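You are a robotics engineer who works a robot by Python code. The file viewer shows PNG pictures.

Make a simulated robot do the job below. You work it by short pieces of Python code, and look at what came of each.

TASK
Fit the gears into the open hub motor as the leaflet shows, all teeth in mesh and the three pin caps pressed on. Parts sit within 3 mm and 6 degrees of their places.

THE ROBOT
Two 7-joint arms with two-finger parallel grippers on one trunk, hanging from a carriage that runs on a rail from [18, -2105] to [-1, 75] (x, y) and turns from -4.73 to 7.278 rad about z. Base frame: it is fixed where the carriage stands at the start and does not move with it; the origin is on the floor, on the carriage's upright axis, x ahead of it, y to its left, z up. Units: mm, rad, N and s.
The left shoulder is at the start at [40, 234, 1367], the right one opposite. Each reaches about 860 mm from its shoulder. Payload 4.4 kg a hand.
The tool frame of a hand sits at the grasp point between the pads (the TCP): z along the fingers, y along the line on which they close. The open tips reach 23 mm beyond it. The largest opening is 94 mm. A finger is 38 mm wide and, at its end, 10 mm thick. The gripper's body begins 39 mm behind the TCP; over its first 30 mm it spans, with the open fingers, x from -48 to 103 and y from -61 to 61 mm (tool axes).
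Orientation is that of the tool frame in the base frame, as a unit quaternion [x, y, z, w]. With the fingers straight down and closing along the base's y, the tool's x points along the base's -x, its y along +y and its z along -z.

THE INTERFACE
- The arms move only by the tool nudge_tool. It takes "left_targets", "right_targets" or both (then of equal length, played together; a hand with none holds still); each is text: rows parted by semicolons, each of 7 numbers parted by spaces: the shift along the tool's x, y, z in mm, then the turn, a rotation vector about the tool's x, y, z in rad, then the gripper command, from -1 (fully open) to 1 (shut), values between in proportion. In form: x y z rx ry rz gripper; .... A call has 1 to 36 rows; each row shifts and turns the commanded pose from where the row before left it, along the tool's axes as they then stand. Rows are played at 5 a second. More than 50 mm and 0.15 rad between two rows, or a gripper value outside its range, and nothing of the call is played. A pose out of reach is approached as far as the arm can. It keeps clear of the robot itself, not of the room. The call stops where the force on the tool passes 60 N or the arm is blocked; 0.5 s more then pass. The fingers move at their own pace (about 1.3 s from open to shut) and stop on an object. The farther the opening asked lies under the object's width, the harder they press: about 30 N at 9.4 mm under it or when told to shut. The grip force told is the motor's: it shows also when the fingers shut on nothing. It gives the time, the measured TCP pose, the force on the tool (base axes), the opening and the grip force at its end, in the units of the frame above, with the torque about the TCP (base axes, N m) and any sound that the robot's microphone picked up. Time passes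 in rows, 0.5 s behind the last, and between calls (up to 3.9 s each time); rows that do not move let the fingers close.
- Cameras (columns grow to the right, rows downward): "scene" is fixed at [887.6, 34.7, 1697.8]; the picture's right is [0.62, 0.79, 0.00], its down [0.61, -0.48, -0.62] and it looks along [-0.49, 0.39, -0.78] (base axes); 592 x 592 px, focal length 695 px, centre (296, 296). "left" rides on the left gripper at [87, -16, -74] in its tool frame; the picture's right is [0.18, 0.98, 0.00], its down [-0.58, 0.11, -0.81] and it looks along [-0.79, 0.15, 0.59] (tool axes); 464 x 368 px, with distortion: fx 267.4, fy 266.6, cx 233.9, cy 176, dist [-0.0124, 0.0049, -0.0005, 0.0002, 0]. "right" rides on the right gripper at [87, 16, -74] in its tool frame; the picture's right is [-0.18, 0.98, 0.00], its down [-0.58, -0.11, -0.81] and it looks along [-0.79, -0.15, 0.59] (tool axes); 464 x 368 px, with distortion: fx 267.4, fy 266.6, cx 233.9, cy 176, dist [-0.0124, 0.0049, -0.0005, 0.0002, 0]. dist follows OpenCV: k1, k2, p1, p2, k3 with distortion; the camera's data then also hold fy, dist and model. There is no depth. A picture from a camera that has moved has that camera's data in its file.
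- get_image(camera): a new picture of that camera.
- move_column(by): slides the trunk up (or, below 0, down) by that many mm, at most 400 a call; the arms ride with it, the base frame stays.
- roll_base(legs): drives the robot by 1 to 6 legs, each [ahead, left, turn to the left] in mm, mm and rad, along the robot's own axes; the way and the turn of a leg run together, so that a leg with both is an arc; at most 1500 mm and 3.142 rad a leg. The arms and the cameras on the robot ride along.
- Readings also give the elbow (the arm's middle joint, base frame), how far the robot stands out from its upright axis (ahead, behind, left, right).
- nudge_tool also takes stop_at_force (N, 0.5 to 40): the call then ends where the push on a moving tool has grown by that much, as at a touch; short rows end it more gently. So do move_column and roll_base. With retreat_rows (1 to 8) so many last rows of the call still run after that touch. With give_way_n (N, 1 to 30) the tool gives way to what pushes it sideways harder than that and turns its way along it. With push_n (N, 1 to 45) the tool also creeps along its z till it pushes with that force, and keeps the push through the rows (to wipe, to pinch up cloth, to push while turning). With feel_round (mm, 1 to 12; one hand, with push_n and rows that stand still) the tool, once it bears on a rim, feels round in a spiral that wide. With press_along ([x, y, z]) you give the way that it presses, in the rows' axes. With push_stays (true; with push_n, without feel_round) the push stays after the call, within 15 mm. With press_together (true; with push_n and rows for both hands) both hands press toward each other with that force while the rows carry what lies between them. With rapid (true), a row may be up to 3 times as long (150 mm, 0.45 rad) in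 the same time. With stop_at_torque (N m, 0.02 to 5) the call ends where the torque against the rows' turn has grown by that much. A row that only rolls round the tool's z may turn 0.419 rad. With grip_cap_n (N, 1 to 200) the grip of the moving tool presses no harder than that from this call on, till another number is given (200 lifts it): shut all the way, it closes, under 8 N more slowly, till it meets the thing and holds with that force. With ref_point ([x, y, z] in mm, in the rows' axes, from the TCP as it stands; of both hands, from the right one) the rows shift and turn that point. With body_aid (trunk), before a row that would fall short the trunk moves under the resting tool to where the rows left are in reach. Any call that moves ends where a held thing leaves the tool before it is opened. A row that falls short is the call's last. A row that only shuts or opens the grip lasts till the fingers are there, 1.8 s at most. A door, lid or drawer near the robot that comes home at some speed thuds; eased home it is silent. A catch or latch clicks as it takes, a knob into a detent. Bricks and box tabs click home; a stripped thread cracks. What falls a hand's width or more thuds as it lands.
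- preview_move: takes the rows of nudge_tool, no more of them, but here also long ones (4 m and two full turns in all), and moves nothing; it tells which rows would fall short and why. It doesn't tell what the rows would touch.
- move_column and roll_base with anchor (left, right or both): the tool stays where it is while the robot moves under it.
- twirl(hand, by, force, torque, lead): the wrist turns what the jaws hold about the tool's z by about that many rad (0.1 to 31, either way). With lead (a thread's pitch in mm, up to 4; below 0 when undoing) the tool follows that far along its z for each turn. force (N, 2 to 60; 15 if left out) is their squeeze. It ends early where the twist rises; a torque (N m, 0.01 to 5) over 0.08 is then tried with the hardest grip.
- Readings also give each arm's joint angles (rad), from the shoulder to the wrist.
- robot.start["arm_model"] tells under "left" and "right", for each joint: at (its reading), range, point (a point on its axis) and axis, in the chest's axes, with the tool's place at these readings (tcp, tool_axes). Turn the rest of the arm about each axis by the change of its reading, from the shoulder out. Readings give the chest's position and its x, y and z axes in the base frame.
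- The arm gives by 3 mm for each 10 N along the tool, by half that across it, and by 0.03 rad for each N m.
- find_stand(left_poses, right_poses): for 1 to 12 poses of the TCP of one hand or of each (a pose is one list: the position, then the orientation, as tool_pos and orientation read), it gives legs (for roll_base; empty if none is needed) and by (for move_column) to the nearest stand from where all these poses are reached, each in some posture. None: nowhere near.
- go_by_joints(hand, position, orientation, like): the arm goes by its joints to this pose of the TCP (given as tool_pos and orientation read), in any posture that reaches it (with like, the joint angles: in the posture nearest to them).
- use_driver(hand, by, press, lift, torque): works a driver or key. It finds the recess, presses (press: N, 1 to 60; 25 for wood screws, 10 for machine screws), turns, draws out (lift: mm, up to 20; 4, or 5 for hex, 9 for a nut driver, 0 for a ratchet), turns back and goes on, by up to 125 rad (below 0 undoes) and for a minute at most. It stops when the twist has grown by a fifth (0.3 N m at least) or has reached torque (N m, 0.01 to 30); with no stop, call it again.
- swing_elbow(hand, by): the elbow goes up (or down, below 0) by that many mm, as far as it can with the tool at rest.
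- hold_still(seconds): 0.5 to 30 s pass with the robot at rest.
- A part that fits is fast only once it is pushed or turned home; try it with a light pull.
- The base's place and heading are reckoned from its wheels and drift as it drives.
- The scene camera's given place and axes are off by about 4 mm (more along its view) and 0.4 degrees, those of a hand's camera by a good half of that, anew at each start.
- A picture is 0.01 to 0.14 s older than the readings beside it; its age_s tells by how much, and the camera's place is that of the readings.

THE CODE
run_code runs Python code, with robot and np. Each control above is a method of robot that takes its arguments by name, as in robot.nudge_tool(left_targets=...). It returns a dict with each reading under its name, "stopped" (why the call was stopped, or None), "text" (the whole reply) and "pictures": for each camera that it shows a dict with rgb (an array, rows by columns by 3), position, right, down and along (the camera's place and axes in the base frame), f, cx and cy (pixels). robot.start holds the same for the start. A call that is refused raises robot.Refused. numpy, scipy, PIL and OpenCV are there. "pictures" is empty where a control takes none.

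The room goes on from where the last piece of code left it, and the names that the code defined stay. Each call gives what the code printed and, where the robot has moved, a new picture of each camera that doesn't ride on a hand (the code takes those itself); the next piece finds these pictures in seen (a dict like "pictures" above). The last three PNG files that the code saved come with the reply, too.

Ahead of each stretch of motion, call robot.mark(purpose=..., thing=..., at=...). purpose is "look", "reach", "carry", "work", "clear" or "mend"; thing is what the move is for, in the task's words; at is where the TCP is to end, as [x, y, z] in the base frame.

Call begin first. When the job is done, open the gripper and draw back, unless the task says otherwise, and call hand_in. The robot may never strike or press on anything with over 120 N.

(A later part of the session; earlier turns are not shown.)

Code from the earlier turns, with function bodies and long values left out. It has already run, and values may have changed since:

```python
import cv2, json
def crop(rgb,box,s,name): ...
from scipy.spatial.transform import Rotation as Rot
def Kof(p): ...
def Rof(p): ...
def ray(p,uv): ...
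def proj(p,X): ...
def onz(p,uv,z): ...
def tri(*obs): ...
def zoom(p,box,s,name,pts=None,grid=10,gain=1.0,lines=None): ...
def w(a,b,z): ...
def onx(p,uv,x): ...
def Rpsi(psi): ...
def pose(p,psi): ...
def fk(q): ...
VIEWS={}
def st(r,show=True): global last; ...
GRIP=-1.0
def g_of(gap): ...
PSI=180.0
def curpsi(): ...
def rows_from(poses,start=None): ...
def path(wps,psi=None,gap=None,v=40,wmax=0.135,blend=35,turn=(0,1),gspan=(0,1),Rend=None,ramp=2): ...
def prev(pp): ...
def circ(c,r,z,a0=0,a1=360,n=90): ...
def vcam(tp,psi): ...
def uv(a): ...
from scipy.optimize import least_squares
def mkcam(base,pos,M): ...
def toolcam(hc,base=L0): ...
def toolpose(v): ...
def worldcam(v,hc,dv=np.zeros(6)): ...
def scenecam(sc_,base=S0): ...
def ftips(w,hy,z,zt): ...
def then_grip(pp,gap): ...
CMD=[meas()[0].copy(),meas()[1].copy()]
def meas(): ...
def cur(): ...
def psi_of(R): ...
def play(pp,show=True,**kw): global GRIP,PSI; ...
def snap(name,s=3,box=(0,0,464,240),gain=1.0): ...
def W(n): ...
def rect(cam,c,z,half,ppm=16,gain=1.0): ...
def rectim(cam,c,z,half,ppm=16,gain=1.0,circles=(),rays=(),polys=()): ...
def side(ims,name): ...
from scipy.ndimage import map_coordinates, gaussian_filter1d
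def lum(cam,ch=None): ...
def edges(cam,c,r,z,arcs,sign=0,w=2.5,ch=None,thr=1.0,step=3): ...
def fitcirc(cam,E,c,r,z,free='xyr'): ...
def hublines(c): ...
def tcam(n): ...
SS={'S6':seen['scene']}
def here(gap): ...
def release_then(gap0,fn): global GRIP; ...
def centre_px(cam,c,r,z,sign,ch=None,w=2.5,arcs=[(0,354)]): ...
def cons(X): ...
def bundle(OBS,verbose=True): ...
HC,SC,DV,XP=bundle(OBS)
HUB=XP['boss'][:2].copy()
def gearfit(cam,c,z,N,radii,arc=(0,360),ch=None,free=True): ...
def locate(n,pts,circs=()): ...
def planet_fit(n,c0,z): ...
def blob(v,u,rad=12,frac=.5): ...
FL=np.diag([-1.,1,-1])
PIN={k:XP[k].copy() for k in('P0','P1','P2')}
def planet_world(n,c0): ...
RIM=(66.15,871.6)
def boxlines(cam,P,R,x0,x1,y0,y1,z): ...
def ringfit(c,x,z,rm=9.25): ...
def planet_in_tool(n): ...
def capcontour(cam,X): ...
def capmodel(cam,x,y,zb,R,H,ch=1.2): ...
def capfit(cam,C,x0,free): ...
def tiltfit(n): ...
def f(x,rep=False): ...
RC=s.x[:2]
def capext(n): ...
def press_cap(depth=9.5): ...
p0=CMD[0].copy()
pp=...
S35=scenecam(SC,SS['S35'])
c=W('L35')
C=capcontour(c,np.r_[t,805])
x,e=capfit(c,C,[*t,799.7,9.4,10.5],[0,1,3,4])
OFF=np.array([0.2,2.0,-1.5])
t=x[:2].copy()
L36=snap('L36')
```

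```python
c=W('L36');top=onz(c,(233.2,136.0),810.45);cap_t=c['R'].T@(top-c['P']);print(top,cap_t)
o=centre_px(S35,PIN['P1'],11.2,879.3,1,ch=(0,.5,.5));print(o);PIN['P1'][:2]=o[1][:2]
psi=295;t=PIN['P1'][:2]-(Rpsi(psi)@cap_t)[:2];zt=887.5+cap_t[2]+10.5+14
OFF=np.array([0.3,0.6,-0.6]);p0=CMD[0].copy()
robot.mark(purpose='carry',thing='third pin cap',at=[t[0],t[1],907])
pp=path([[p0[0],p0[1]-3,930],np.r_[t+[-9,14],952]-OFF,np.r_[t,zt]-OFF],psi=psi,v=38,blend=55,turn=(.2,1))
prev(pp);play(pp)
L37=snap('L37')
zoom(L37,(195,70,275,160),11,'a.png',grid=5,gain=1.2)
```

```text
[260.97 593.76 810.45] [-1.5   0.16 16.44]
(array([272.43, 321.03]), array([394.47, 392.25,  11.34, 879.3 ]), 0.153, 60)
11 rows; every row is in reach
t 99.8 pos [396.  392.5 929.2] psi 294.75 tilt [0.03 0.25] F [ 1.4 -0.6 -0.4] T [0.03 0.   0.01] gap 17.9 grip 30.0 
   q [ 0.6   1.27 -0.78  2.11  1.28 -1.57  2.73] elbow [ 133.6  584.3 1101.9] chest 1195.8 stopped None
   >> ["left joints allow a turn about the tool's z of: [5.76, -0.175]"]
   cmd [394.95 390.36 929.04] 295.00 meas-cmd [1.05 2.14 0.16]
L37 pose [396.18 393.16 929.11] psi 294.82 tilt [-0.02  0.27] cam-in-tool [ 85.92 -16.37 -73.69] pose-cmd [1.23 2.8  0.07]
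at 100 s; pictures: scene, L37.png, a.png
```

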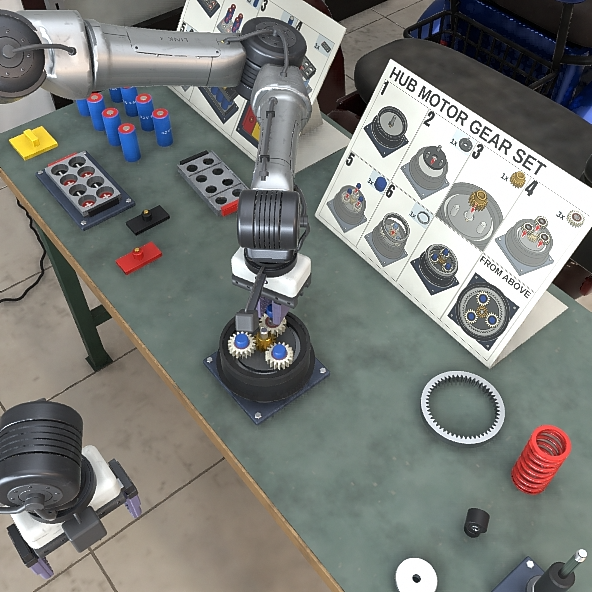

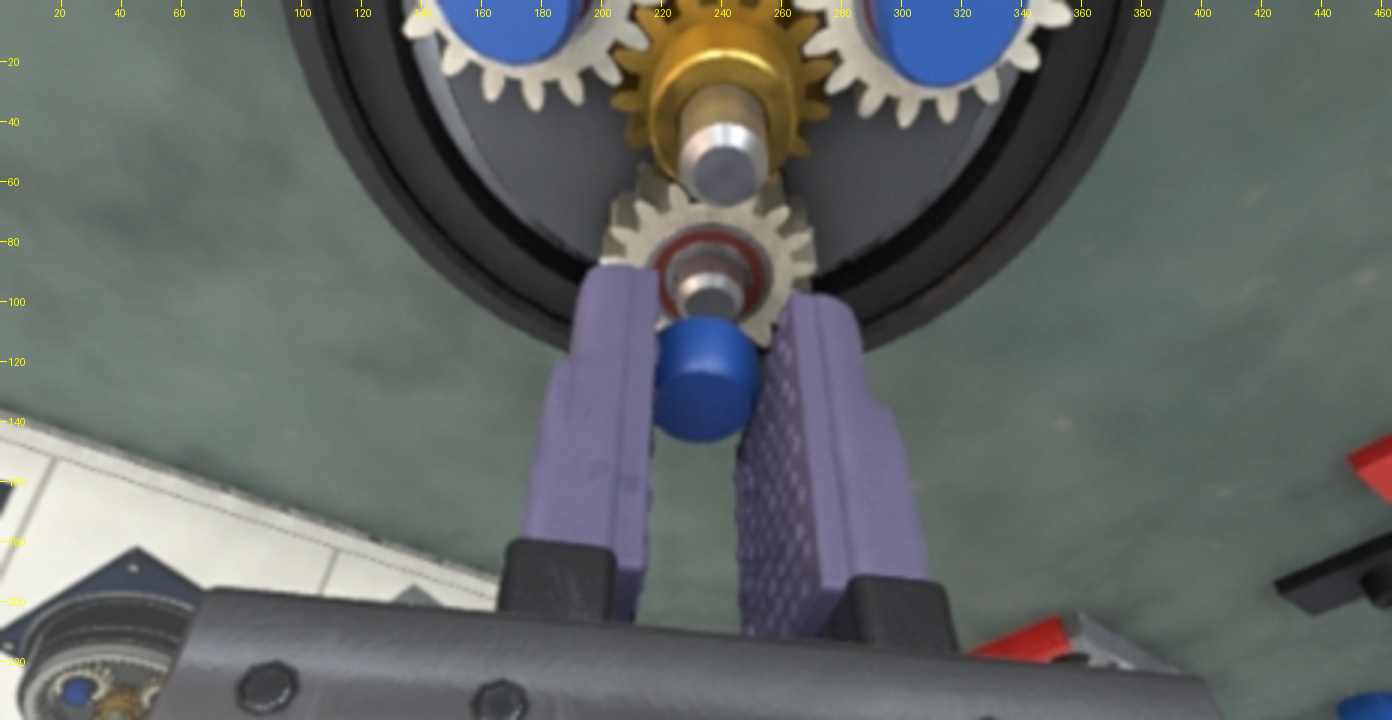

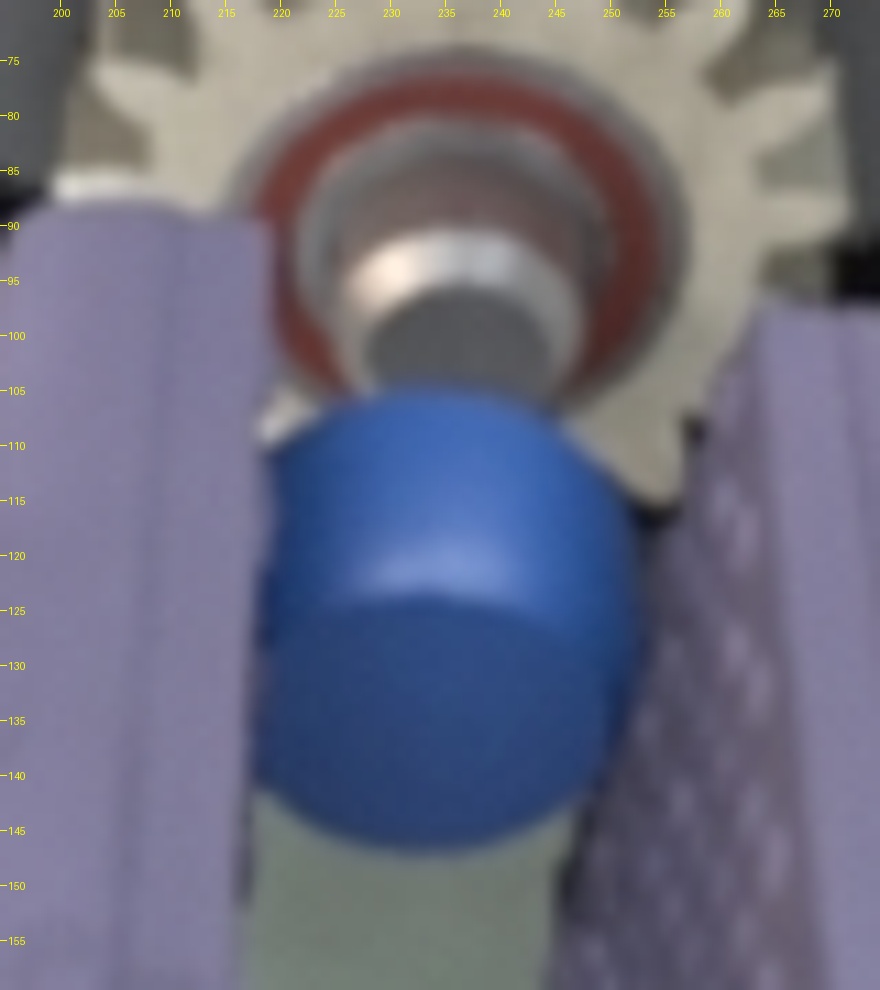

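```python
capext('L37')
c=W('L37')
E=edges(c,HUB,*RIM,[(20,90),(145,220)],sign=1,w=4);print('rim',fitcirc(c,E,HUB,*RIM))
o=centre_px(c,HUB,4.4,901.74,1,arcs=[(200,410)]);print(o)
c=locate('L37',[(XP['shaft'],o[0])],[(E,HUB,*RIM)])
o1=centre_px(c,PIN['P1'],4.5,887.45,1,arcs=[(215,395)]);print('pin',o1,onz(c,(236.1,102.5),887.45))
tc=tcam('L37');ct=FL@onz(tc,(233.2,135.6),-16.4);print(ct)
bot=c['P']+c['R']@(ct+[0,0,10.5]);print('cap bottom',bot)
```

```text
L37 [-0.83 -0.06 16.1 ] 17 5 0.046
rim (array([412.12, 365.6 ,  66.03, 871.6 ]), 0.036, 44)
(array([241.03,  58.04]), array([412.26, 365.45,   4.14, 901.74]), 0.023, 36)
 res [[0.03, 0.06]]
 circ 66.15 44 0.0 0.05
L37 dv [ 0.12 -1.59  0.12] [-0.02 -0.02 -0.  ] true [396.3  391.56 929.24] true-cmd [1.35 1.2  0.2 ]
pin (array([236.14, 102.04]), array([394.32, 391.99,   4.41, 887.45]), 0.006, 31) [394.16 392.25 887.45]
[-1.19  0.1  16.4 ]
cap bottom [395.7  392.72 902.34]
at 100 s; pictures: none, as the robot has not moved
```

```python
cap_t=np.array([-1.1,0.08,16.3]);PIN['P1']=np.array([394.27,392.1,887.45]);CMD[0]=c['P'].copy()
robot.mark(purpose='work',thing='third pin cap',at=[394.8,391,907])
p0=CMD[0]+[-1.5,-0.55,0];R1=CMD[1]
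poses=[(p0-[0,0,d],R1,GRIP) for d in (4,9,12.5,15,17,18.5,20,21.5,23,24.5)]
play((poses,PSI),stop_at_force=6)
L38=snap('L38',s=0)
c=W('L38');E=edges(c,HUB,*RIM,[(20,85),(148,220)],sign=1,w=4)
c=locate('L38',[],[(E,HUB,*RIM)])
print('cap bottom',c['P']+c['R']@(cap_t+[0,0,10.5]))
side([zoom(VIEWS[n],(200,80,270,155),9,'a.png',grid=5,gain=1.3) for n in('L37','L38')],'a.png')
```

```text
t 102.3 pos [394.  389.9 909.1] psi 294.75 tilt [0.03 0.25] F [0.3 0.5 0.7] T [0.   0.02 0.  ] gap 17.9 grip 29.9 
   q [ 0.57  1.26 -0.8   2.09  1.24 -1.53  2.73] elbow [ 131.2  585.  1091.8] chest 1195.7 stopped stopped in row 10 (left hand): the force on the tool changed by as much as was asked; the commanded pose now lies on the row's line, as far along as the tool got
   >> ["left joints allow a turn about the tool's z of: [5.76, -0.175]", "stopped in row 10 (left hand): the force on the tool changed by as much as was asked; the commanded pose now lies on the row's line, as far along as the tool got"]
   cmd [394.8  391.01 904.74] 295.00 meas-cmd [-0.8  -1.11  4.36]
L38 pose [394.48 391.32 909.04] psi 294.74 tilt [0.06 0.23] cam-in-tool [ 84.64 -17.18 -73.99] pose-cmd [-0.32  0.31  4.31]
 circ 66.15 44 0.0 0.05
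L38 dv [-0.17 -0.99 -0.72] [-0.01  0.01 -0.  ] true [394.31 390.33 908.32] true-cmd [-0.49 -0.68  3.59]
cap bottom [393.8  391.4  881.53]
at 102 s; pictures: scene, a.png
```

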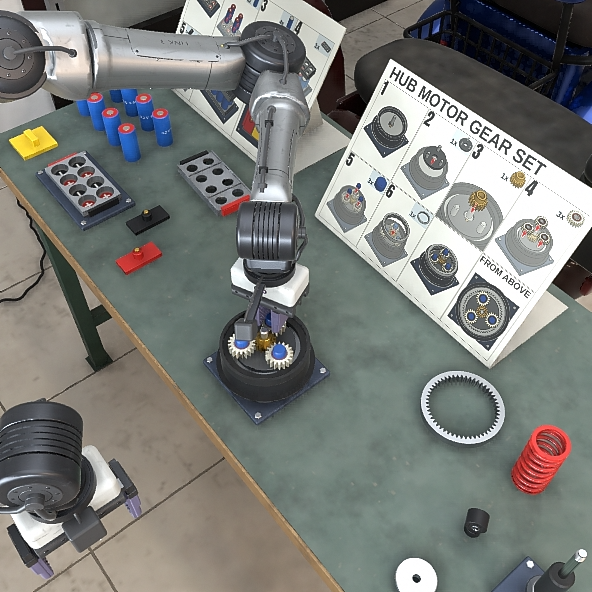

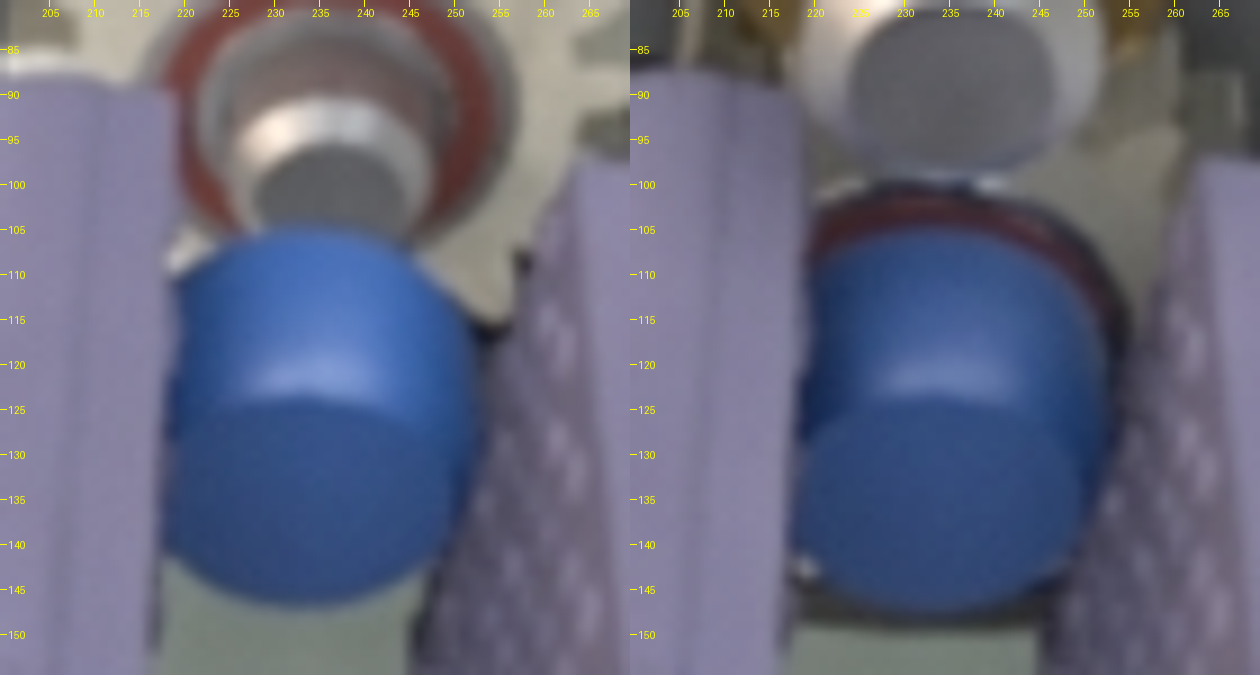

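```python
CMD[0]=c['P'].copy()
press_cap()
L39=snap('L39')
```

```text
t 103.7 pos [394.1 391.3 905.8] psi 294.75 tilt [ 0.25 -0.03] F [-1.3 -1.  18.4] T [0.05 0.03 0.  ] gap 18.4 grip 29.8 
   q [ 0.56  1.26 -0.79  2.1   1.24 -1.52  2.73] elbow [ 127.6  585.4 1094. ] chest 1197.3 stopped None
   >> ["left joints allow a turn about the tool's z of: [5.76, -0.175]", 'heard: snap']
   cmd [393.27 390.04 898.82] 295.00 meas-cmd [0.83 1.26 6.98]
t 105.2 pos [393.2 391.4 907.3] psi 294.75 tilt [-0.06 -0.1 ] F [ 0.5  1.3 -3.8] T [0.07 0.   0.02] gap 17.8 grip 29.7 
   q [ 0.56  1.26 -0.79  2.09  1.24 -1.53  2.73] elbow [ 132.5  582.3 1092.6] chest 1195.6 stopped None
   >> ["left joints allow a turn about the tool's z of: [5.76, -0.175]"]
   cmd [394.42 390.36 909.32] 295.00 meas-cmd [-1.22  1.04 -2.02]
L39 pose [393.5  391.32 907.62] psi 294.76 tilt [-0.11 -0.09] cam-in-tool [ 87.36 -15.8  -74.53] pose-cmd [-0.92  0.96 -1.7 ]
at 105 s; pictures: scene, L39.png
```

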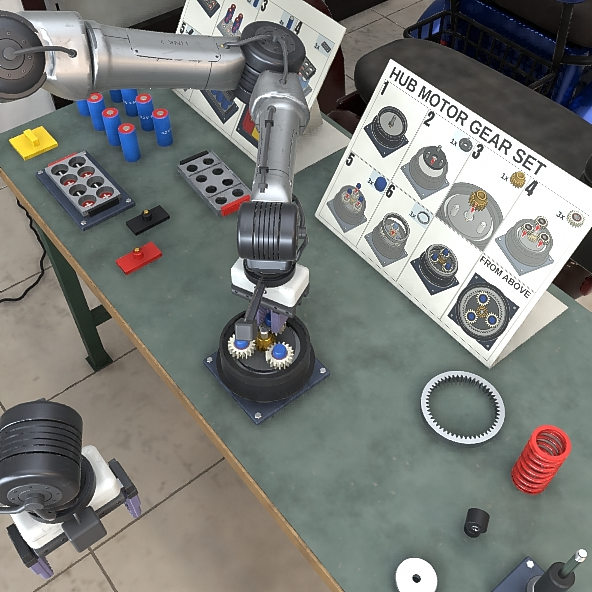

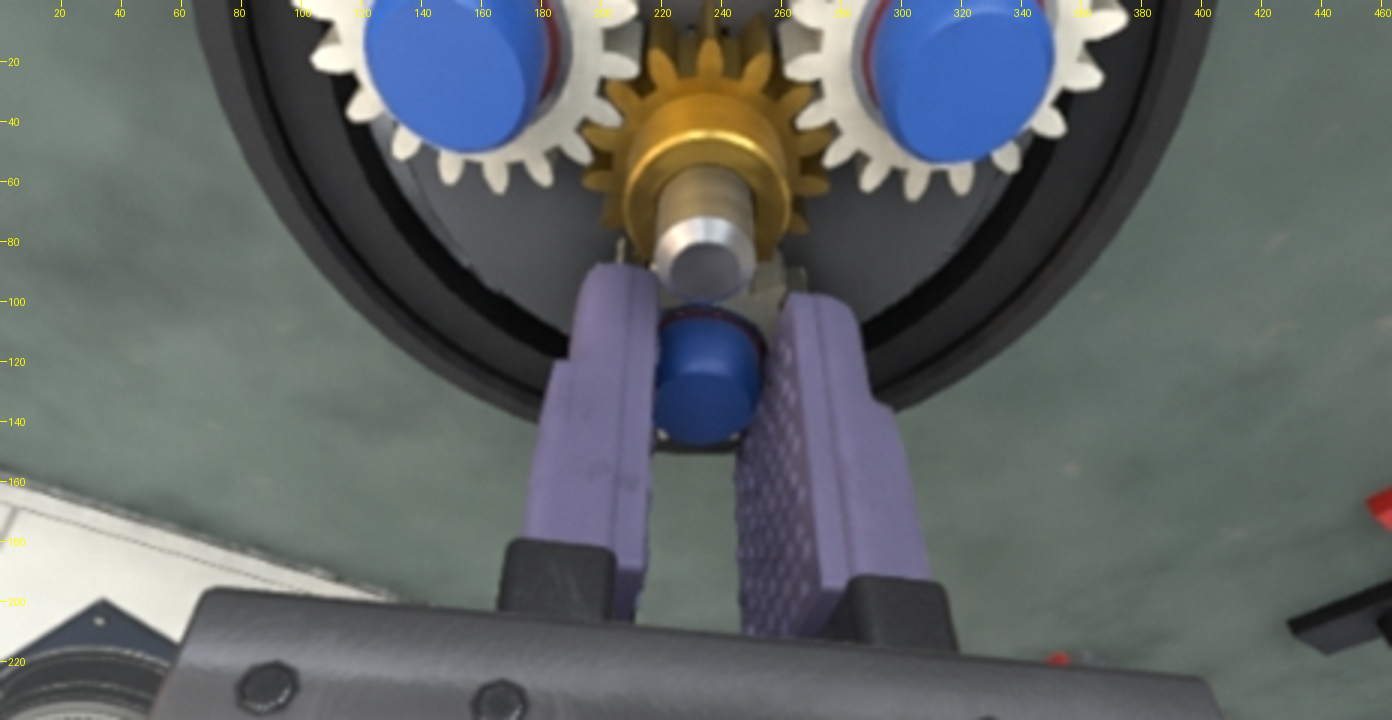

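```python
robot.mark(purpose='clear',thing='third pin cap',at=[394,391,945])
play(([(CMD[0]+[0,0,-1.5],CMD[1],GRIP),(CMD[0]+[0,0,-1.5],CMD[1],g_of(27))],PSI),show=False)
p0=CMD[0].copy();t=RC+52.95*uv(187.7);OFF=np.array([-0.3,-0.5,0.3])
robot.mark(purpose='reach',thing='ring gear',at=[t[0],t[1],828.5])
pp=path([p0+[0,0,42],np.r_[t+[-12,-9],932]-OFF,np.r_[t,865]-OFF],psi=277.7,gap=36,turn=(0.12,1),gspan=(0.1,.6),v=40,blend=24)
prev(pp);play(pp)
L40=snap('L40')
SS['S40']=robot.get_image(camera='scene')['pictures']['scene'];S40=scenecam(SC,SS['S40'])
zoom(S40,(215,298,315,385),10,'a.png',grid=5)
```

```text
11 rows; every row is in reach
t 108.7 pos [592.4 537.2 864.7] psi 277.70 tilt [ 0.09 -0.08] F [ 0.3 -0.7  0.6] T [ 0.01  0.01 -0.01] gap 34.9 grip 0.1 
   q [ 0.94  0.84 -0.82  0.94  1.1  -1.52  1.67] elbow [ 272.1  500.7 1055.9] chest 1195.6 stopped None
   >> ["left joints allow a turn about the tool's z of: [4.712, -1.396]"]
   cmd [593.77 539.34 864.7 ] 277.70 meas-cmd [-1.37 -2.14  0.  ]
L40 pose [592.89 537.36 864.98] psi 277.79 tilt [ 0.09 -0.11] cam-in-tool [ 86.59 -16.45 -74.65] pose-cmd [-0.88 -1.97  0.28]
at 109 s; pictures: scene, L40.png, a.png
```

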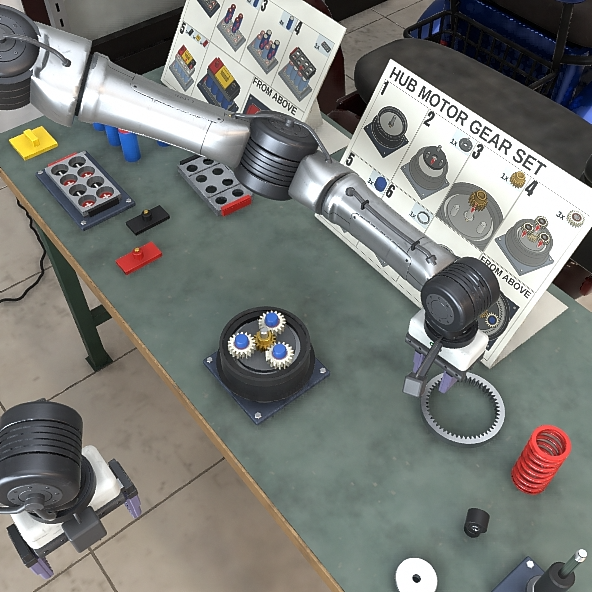

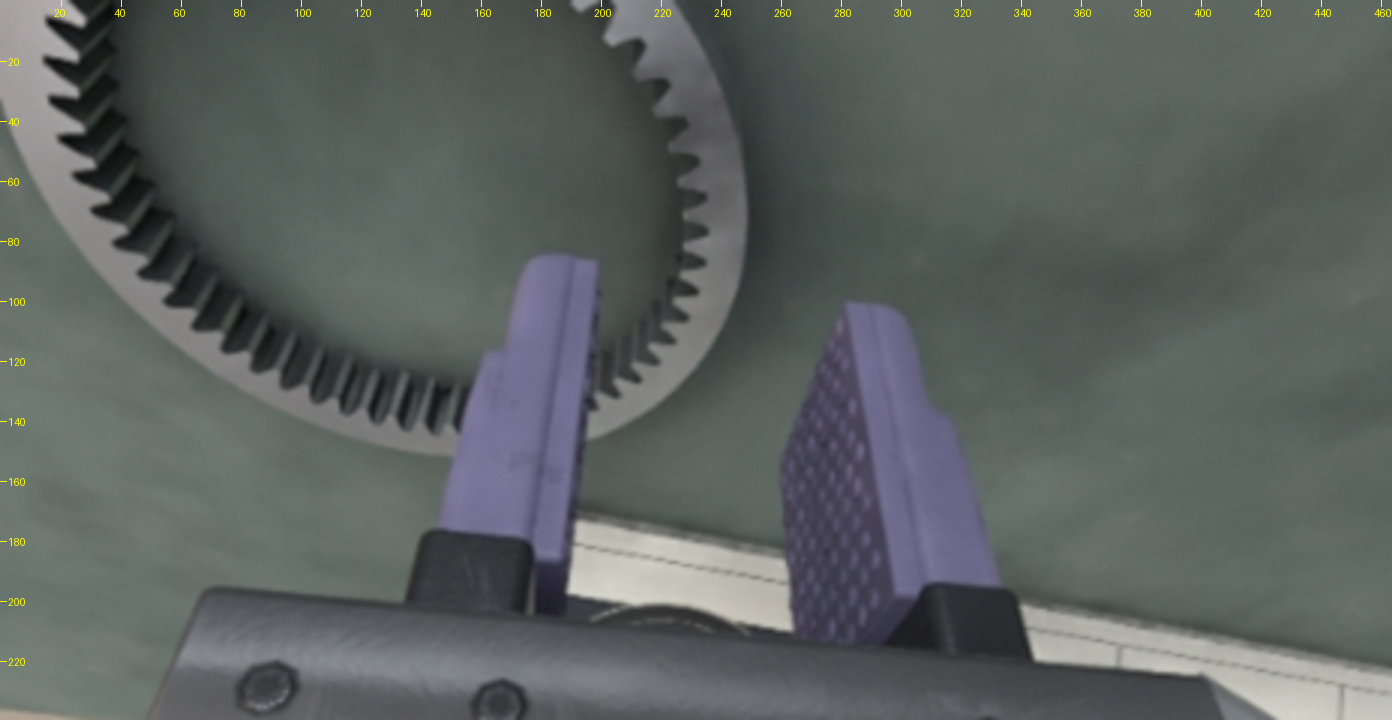

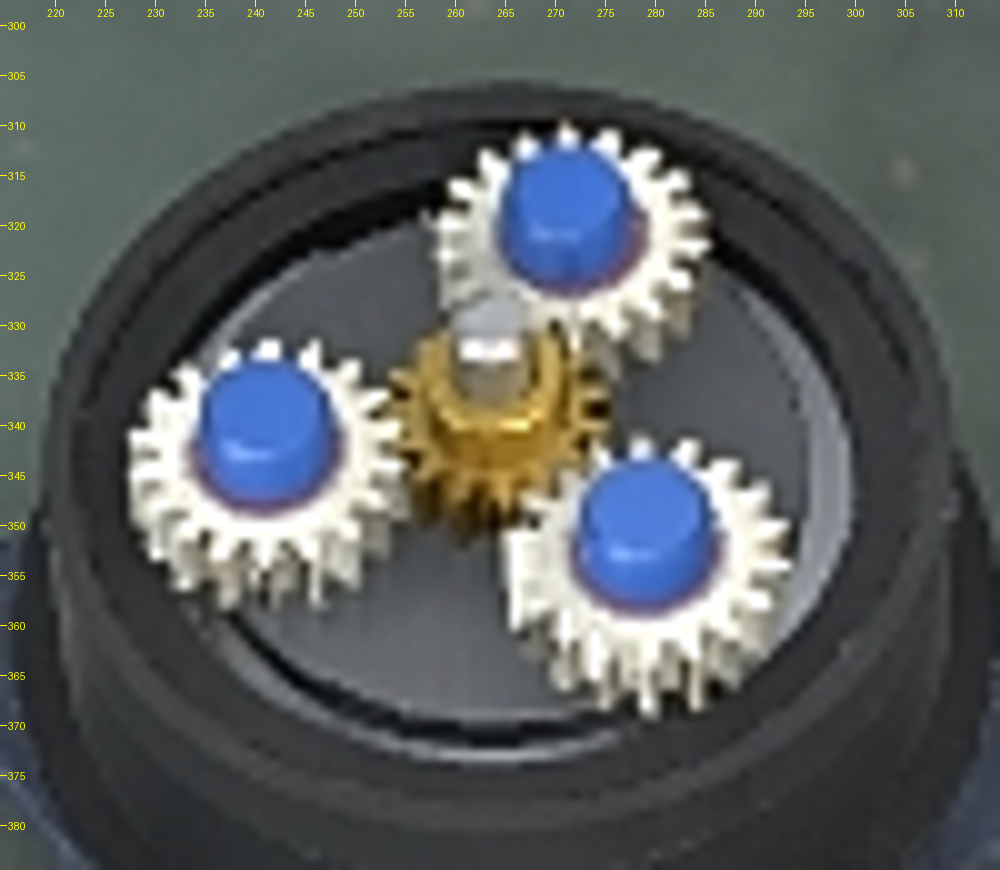

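```python
c=W('L40');E=edges(c,RC,60.4,814,[(15,105),(135,225)],sign=-1,w=4);x40=fitcirc(c,E,RC,60.4,814);print(x40,fitcirc(c,E,RC,60.5,814,'xyz'))
P51=360/51
for a in((160,160+9*P51),(10,10+9*P51)):
    g=gearfit(c,x40[0],814,51,[50,50.5,51,51.5,52],a,free=False);print(g,g[1]+26*P51)
side([rectim(c,x40[0],814,66,8,circles=[49,53.5,60.5],rays=[187.7])],'a.png')
c=W('L39');E=edges(c,HUB,*RIM,[(20,85),(148,220)],sign=1,w=4);c=locate('L39',[],[(E,HUB,*RIM)])
# radial brightness profile over the hub wall, read in the rim plane
for n,angs in(('L39',(30,50,75)),('L37',(30,60,85)),('L26',(35,60,90))):
    c=W(n);G=lum(c)
    for a in angs:
        rr=np.arange(44,68,.1);pr=np.mean([map_coordinates(G,proj(c,np.c_[HUB+np.outer(rr,uv(a+d)),np.full(len(rr),RIM[1])]).T[::-1],order=1) for d in np.arange(-3,3.1,.5)],0)
        d=gaussian_filter1d(pr,2,order=1);from scipy.signal import find_peaks
        pk=find_peaks(np.abs(d),height=.5)[0];v=np.r_[HUB+61*uv(a),RIM[1]]-c['position']
        print(n,a,'slope %.2f'%((v[:2]@uv(a))/-v[2]),[(round(float(rr[i]),1),round(float(d[i]),1)) for i in pk])
```

```text
(array([645.15, 546.09,  60.25, 814.  ]), 0.036, 61) (array([645.25, 546.48,  60.5 , 813.47]), 0.036, 61)
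(array([645.15, 546.09]), np.float64(4.22), np.float64(15.7)) 187.74941176470588
(array([645.15, 546.09]), np.float64(3.86), np.float64(24.6)) 187.3894117647059
 circ 66.15 42 -0.01 0.05
L39 dv [ 0.77 -1.11  0.03] [-0.01 -0.01  0.  ] true [394.26 390.21 907.65] true-cmd [-0.16 -0.15 -1.68]
L39 30 slope 0.49 [(44.4, 2.9), (49.1, -8.6), (50.4, 3.5), (56.7, -0.6), (58.6, -2.6), (59.8, 2.6), (61.9, 2.8), (66.1, 4.4)]
L39 50 slope 0.67 [(45.1, -5.0), (49.7, 3.3), (58.0, -2.6), (59.5, 2.3), (61.9, 2.1), (66.1, 4.1)]
L39 75 slope 0.88 [(48.9, 2.4), (57.2, -1.5), (59.2, 1.4), (62.1, 1.4), (66.2, 2.9)]
L37 30 slope 0.40 [(44.2, 3.5), (48.3, -8.8), (50.6, 3.0), (56.7, -0.5), (58.9, -2.4), (59.9, 2.3), (61.8, 2.6), (66.1, 3.1), (67.1, -1.3)]
L37 60 slope 0.62 [(45.5, -6.2), (49.8, 2.9), (58.2, -2.1), (59.6, 1.9), (62.0, 1.4), (66.1, 3.6)]
L37 85 slope 0.78 [(44.3, -1.6), (49.2, 2.4), (57.6, -1.3), (59.3, 1.5), (62.0, 0.9), (66.2, 2.8)]
L26 35 slope 0.89 [(45.2, 2.2)]
L26 60 slope 0.80 [(44.3, -1.0), (48.9, 2.7), (57.5, -1.8), (59.2, 1.5), (61.9, 1.1), (66.1, 2.4)]
L26 90 slope 0.61 [(45.6, -8.4), (49.7, 2.8), (58.1, -1.9), (59.5, 2.5), (66.1, 3.2)]
at 109 s; pictures: a.png
```

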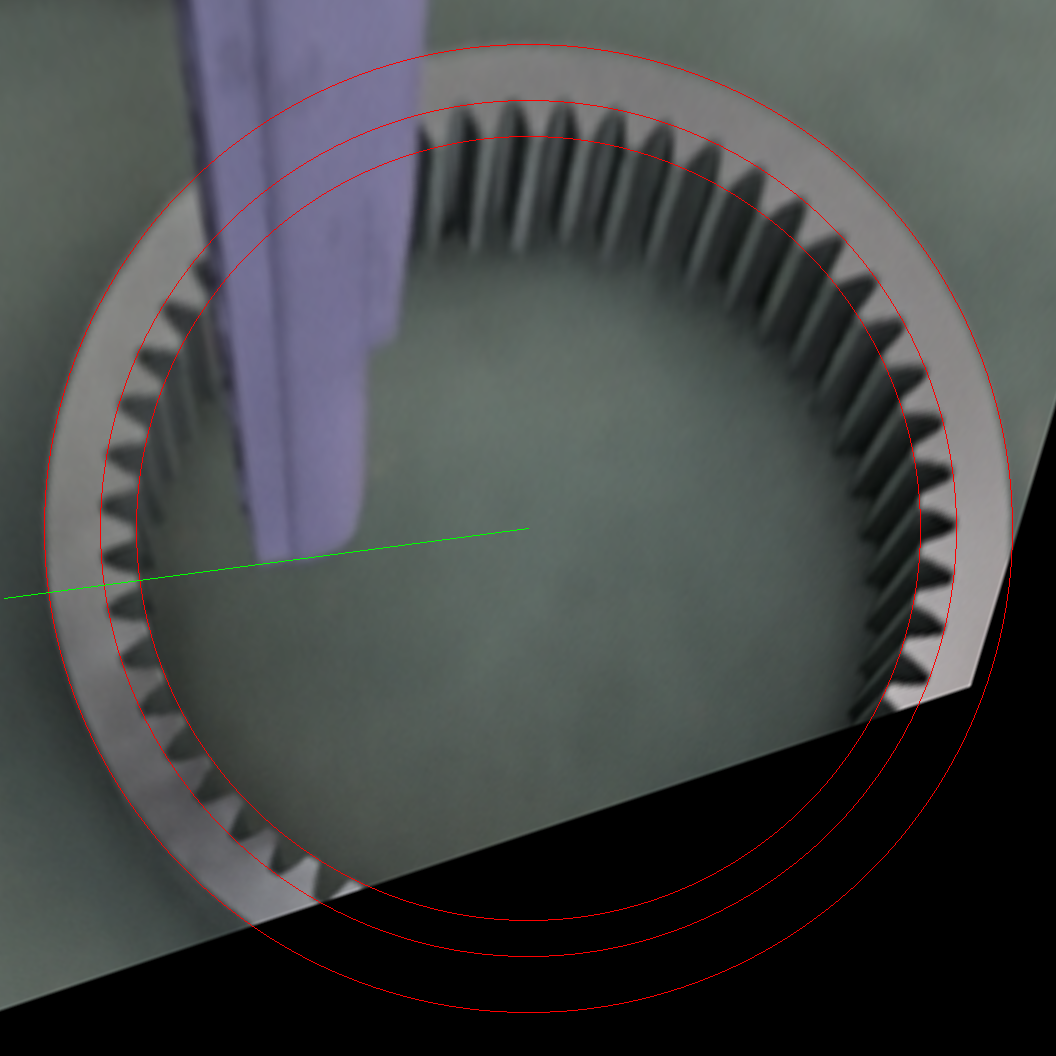

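```python
RC=np.array([645.2,546.2]);t=RC+52.9*uv(187.6);OFF=np.array([-0.8,-1.9,0.3])
robot.mark(purpose='reach',thing='ring gear',at=[t[0],t[1],828])
play(then_grip(path([np.r_[t,848]-OFF,np.r_[t,828]-OFF],psi=277.55,gap=27,v=16),0))
L41=snap('L41')
```

```text
t 110.5 pos [592.9 540.4 828.9] psi 277.29 tilt [ 0.09 -0.08] F [ 0.  -1.5  0.2] T [-0.01 -0.06 -0.04] gap 12.8 grip 29.8 
   q [ 0.94  0.8  -0.87  0.84  1.11 -1.44  1.62] elbow [ 275.8  486.4 1048.2] chest 1195.2 stopped None
   >> ["left joints allow a turn about the tool's z of: [4.538, -1.396]"]
   cmd [593.56 541.1  827.7 ] 277.55 meas-cmd [-0.66 -0.7   1.2 ]
L41 pose [593.72 541.   828.62] psi 277.32 tilt [ 0.05 -0.09] cam-in-tool [ 85.87 -17.15 -73.45] pose-cmd [ 0.15 -0.1   0.92]
at 111 s; pictures: scene, L41.png
```

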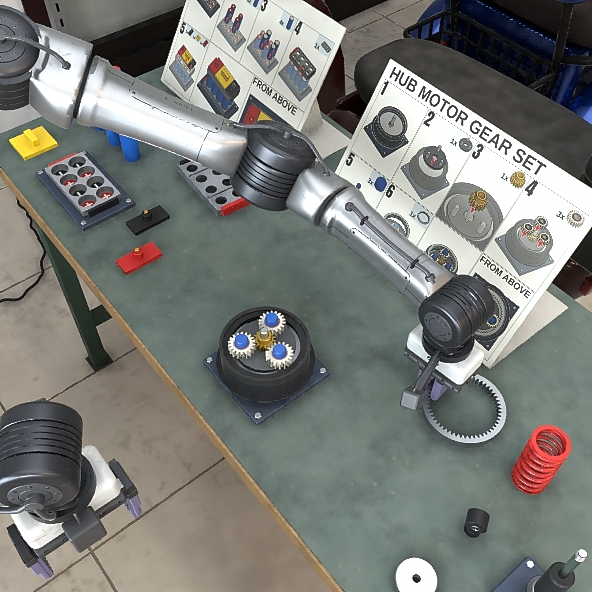

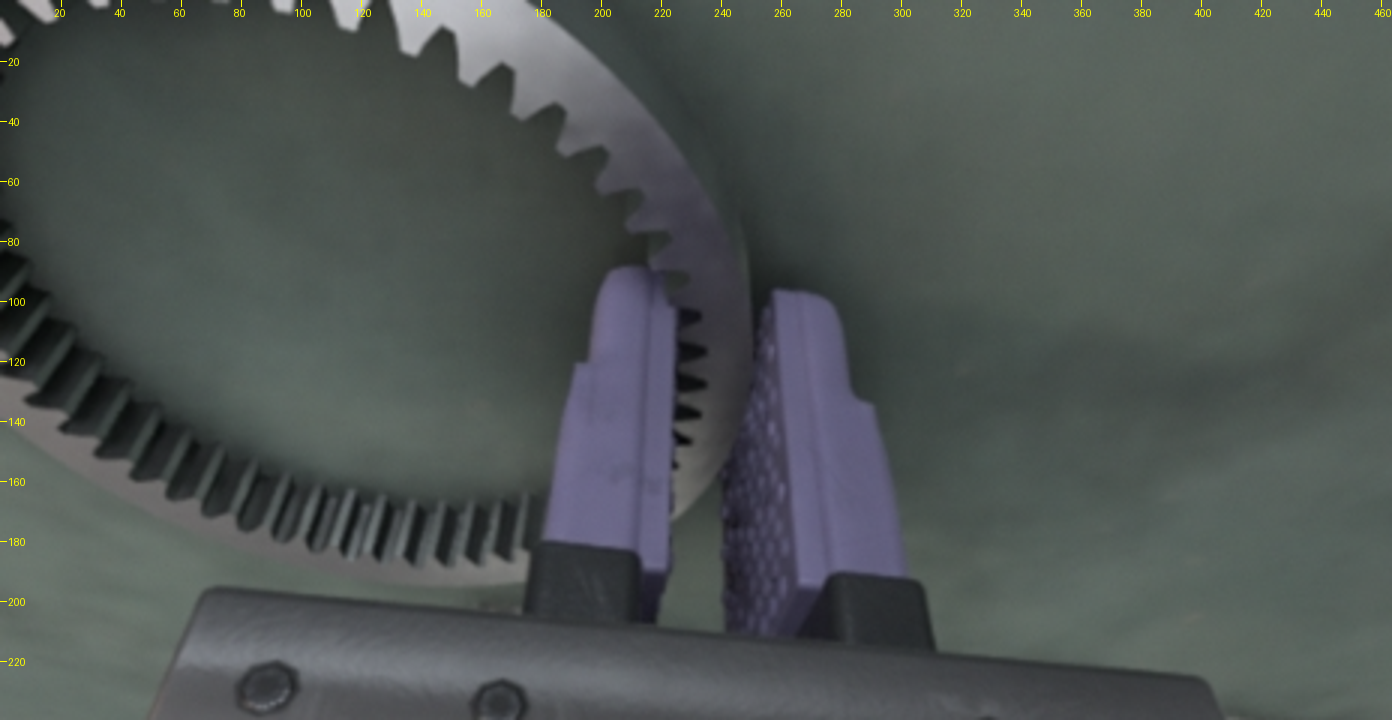

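```python
inv=lambda a:np.tan(a)-a
def halfang(r,N): return np.pi/(2*N)+inv(np.radians(20))-inv(np.arccos(min(1,N*np.cos(np.radians(20))/r)))
def ring_model():
    P_,Nn,K=[],[],[]
    for k in range(51):
        a=(k+.5)*2*np.pi/51          # gaps; a tooth lies at angle 0
        for s in(-1,1):
            for r in(50.2,51.2,52.2):
                q=lambda r:r*np.array([np.cos(a+s*halfang(r,51)),np.sin(a+s*halfang(r,51)),0])
                tg=q(r+.1)-q(r-.1);tg/=np.linalg.norm(tg);n=np.array([tg[1],-tg[0],0])*s
                P_.append(q(r));Nn.append(n);K.append(0)
        e=np.array([np.cos(a),np.sin(a),0]);P_.append(53.5*e);Nn.append(-e);K.append(1)
    for a in np.radians(np.arange(0,360,2)):
        e=np.array([np.cos(a),np.sin(a),0]);P_.append(60.3*e);Nn.append(e);K.append(2)
    return np.array(P_),np.array(Nn),np.array(K)
RP,RN,RK=ring_model()
MASK=np.ones((368,464),np.uint8)
cv2.fillPoly(MASK,[np.array([(196,85),(229,85),(229,215),(168,215),(175,175),(188,118)]),np.array([(253,93),(284,95),(316,220),(236,220),(238,155),(249,130)]),np.array([(0,235),(62,190),(464,225),(464,368),(0,368)])],0)
def find_edges(cam,X,N,w,mask=None,thr=1.2,G=None):
    "edge points near model points X; N points from the bright part outward"
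    G=lum(cam) if G is None else G;T=np.cross(N,[0,0,1.]);A=proj(cam,X);B=proj(cam,X+.2*T);O=proj(cam,X+.2*N);idx=[];U=[];NN=[];Wt=[]
    s=np.arange(-w-1.5,w+1.51,.1)
    for i,(p,b,o) in enumerate(zip(A,B,O)):
        if not(4<p[0]<G.shape[1]-5 and 4<p[1]<G.shape[0]-5) or (mask is not None and not mask[int(p[1]),int(p[0])]): continue
        t=(b-p)/np.linalg.norm(b-p);nn=np.array([-t[1],t[0]]);nn*=np.sign(nn@(o-p))
        d=-gaussian_filter1d(map_coordinates(G,[p[1]+s*nn[1],p[0]+s*nn[0]],order=1),5,order=1)[15:-15]*10;j=int(np.argmax(d))
        if 0<j<len(d)-1 and d[j]>thr: idx.append(i);U.append(p+s[15+j]*nn);NN.append(nn);Wt.append(min(1,d[j]/8))
    return np.array(idx),np.array(U),np.array(NN),np.array(Wt)
def ringR(x): return Rot.from_rotvec([x[3],x[4],0]).as_matrix()@Rot.from_rotvec([0,0,x[5]]).as_matrix()
def ringpose(cam,x0,mask=MASK,ws=(4,3,2,1.5,1.2),prior=None,use=None):
    x=np.r_[x0[:6],0,0,0].astype(float)
    sel=np.arange(len(RP)) if use is None else np.where(use)[0]
    for w in ws:
        R=ringR(x);idx,U,NN,Wt=find_edges(cam,(RP[sel]+RN[sel]*x[6+RK[sel]][:,None])@R.T+x[:3],RN[sel]@R.T,w,mask);idx=sel[idx]
        def f(x):
            X=(RP[idx]+RN[idx]*x[6+RK[idx]][:,None])@ringR(x).T+x[:3]
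            return np.r_[((proj(cam,X)-U)*NN).sum(1)*Wt,(x[6:]-RB)*[.5,1,3],[] if prior is None else prior(x)]
        s=least_squares(f,x,loss='soft_l1',f_scale=.25,x_scale=[1,1,1,.02,.02,.02,1,1,1]);x=s.x
    print('ring',x[:3],'tilt xy',np.degrees(x[3:5]),'tooth at %.2f'%np.degrees(x[5]),'bias',x[6:],'n',len(idx),'res %.2f'%np.median(np.abs(s.fun)))
    return x,U
RB=np.array([-.2,0,0])
x,U=ringpose(W('L40'),[645.2,546.2,814,0,0,np.radians(187.6)],ws=(2,1.5,1.2));RB=x[6:].copy()
x41,U=ringpose(tcam('L41'),[-1,-53.5,-14.5,0,0,np.pi/2])
def ringlines(cam,x):
    a=np.radians(np.arange(0,361,3));return [proj(cam,np.c_[r*np.cos(a),r*np.sin(a),np.full(len(a),z)]@ringR(x).T+x[:3]) for r,z in((60.3,0),(49,0),(49,-14))]
zoom(L41,(0,0,320,220),4,'a.png',pts=U,lines=ringlines(tcam('L41'),x41),grid=20)
```

```text
ring [645.19 546.06 813.88] tilt xy [0.14 0.04] tooth at 187.58 bias [-0.13 -0.05 -0.02] n 275 res 0.10
ring [ -1.91 -54.4  -14.64] tilt xy [ 0.03 -2.74] tooth at 89.44 bias [0.23 1.14 0.03] n 138 res 0.27
at 111 s; pictures: a.png
```

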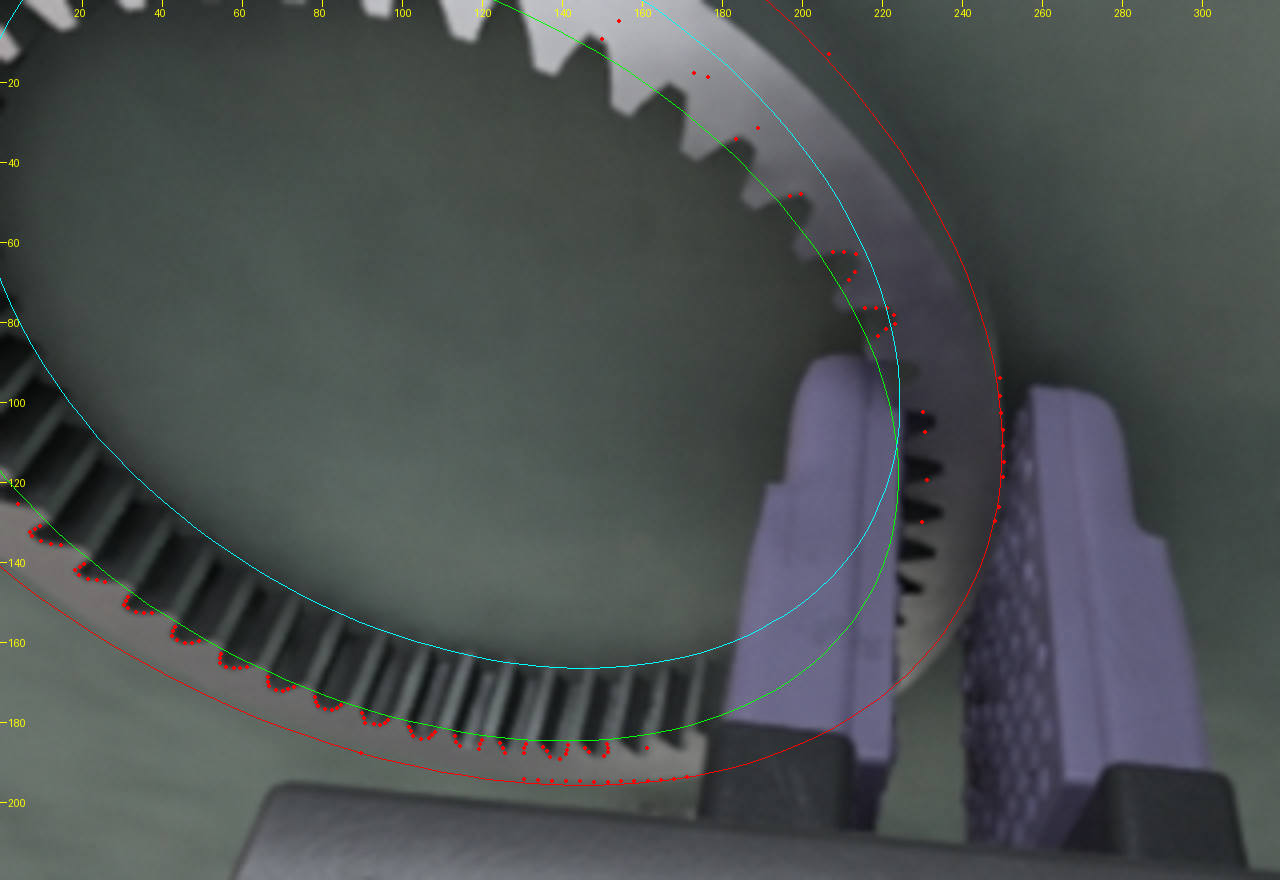

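```python
tc=tcam('L41');E=edges(tc,(1,-54),60.3,-14.6,[(125,150),(-10,40)],sign=-1,w=8);x=fitcirc(tc,E,(1,-54),60.3,-14.6,'xy');print(x)
g=gearfit(tc,x[0],-14.6,51,[50,50.5,51,51.5,52],(118,118+6*P51),free=False);ph=g[1]+P51*np.round((90-g[1])/P51);print(g,ph)
x41,U=ringpose(tc,[x[0][0],x[0][1],-14.6,0,0,np.radians(ph)],ws=(3,2,1.5,1.2))
zoom(L41,(0,0,320,220),4,'a.png',pts=U,lines=ringlines(tc,x41),grid=20)
```

```text
(array([  1.65, -53.07,  60.3 , -14.6 ]), 0.321, 25)
(array([  1.65, -53.07]), np.float64(2.61), np.float64(13.6)) 87.31588235294117
ring [  1.39 -53.32 -14.84] tilt xy [ 0.04 -0.23] tooth at 86.77 bias [-0.16 -0.04 -0.06] n 229 res 0.10
at 111 s; pictures: a.png
```

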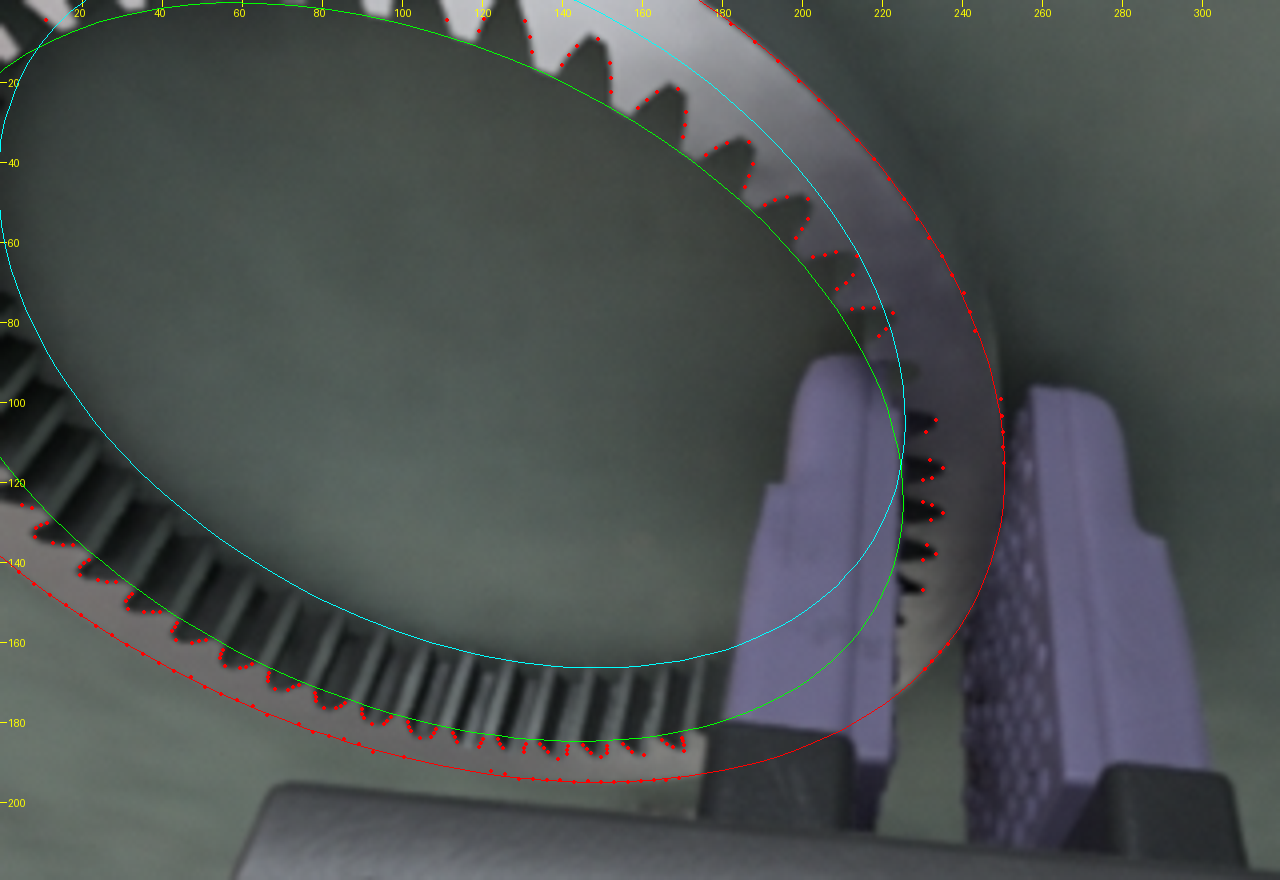

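```python
robot.mark(purpose='carry',thing='ring gear',at=[359,362,896.5])
p0=CMD[0].copy()
play(path([p0+[0,0,25],p0+[-6,-4,55]],v=22,blend=12))
L42=snap('L42',s=0)
tc=tcam('L42')
x42,U=ringpose(tc,x41,ws=(5,4,3,2,1.5,1.2))
zoom(L42,(0,0,320,220),4,'a.png',pts=U,lines=ringlines(tc,x42),grid=20)
```

```text
t 111.8 pos [584.3 537.2 881.7] psi 277.38 tilt [-0.25  0.07] F [-0.1  0.3 -2.8] T [-0.01  0.16  0.01] gap 12.8 grip 29.9 
   q [ 0.95  0.88 -0.84  1.01  1.13 -1.56  1.7 ] elbow [ 263.3  507.2 1065.5] chest 1195.2 stopped None
   >> ["left joints allow a turn about the tool's z of: [4.712, -1.396]"]
   cmd [587.56 537.1  882.7 ] 277.55 meas-cmd [-3.26  0.1  -1.  ]
L42 pose [585.62 537.71 883.04] psi 277.35 tilt [-0.25  0.02] cam-in-tool [ 86.12 -17.85 -76.82] pose-cmd [-1.94  0.61  0.34]
ring [  1.38 -53.36 -15.09] tilt xy [ 0.26 -0.21] tooth at 86.72 bias [-0.2  -0.05 -0.04] n 208 res 0.10
at 112 s; pictures: scene, a.png
```

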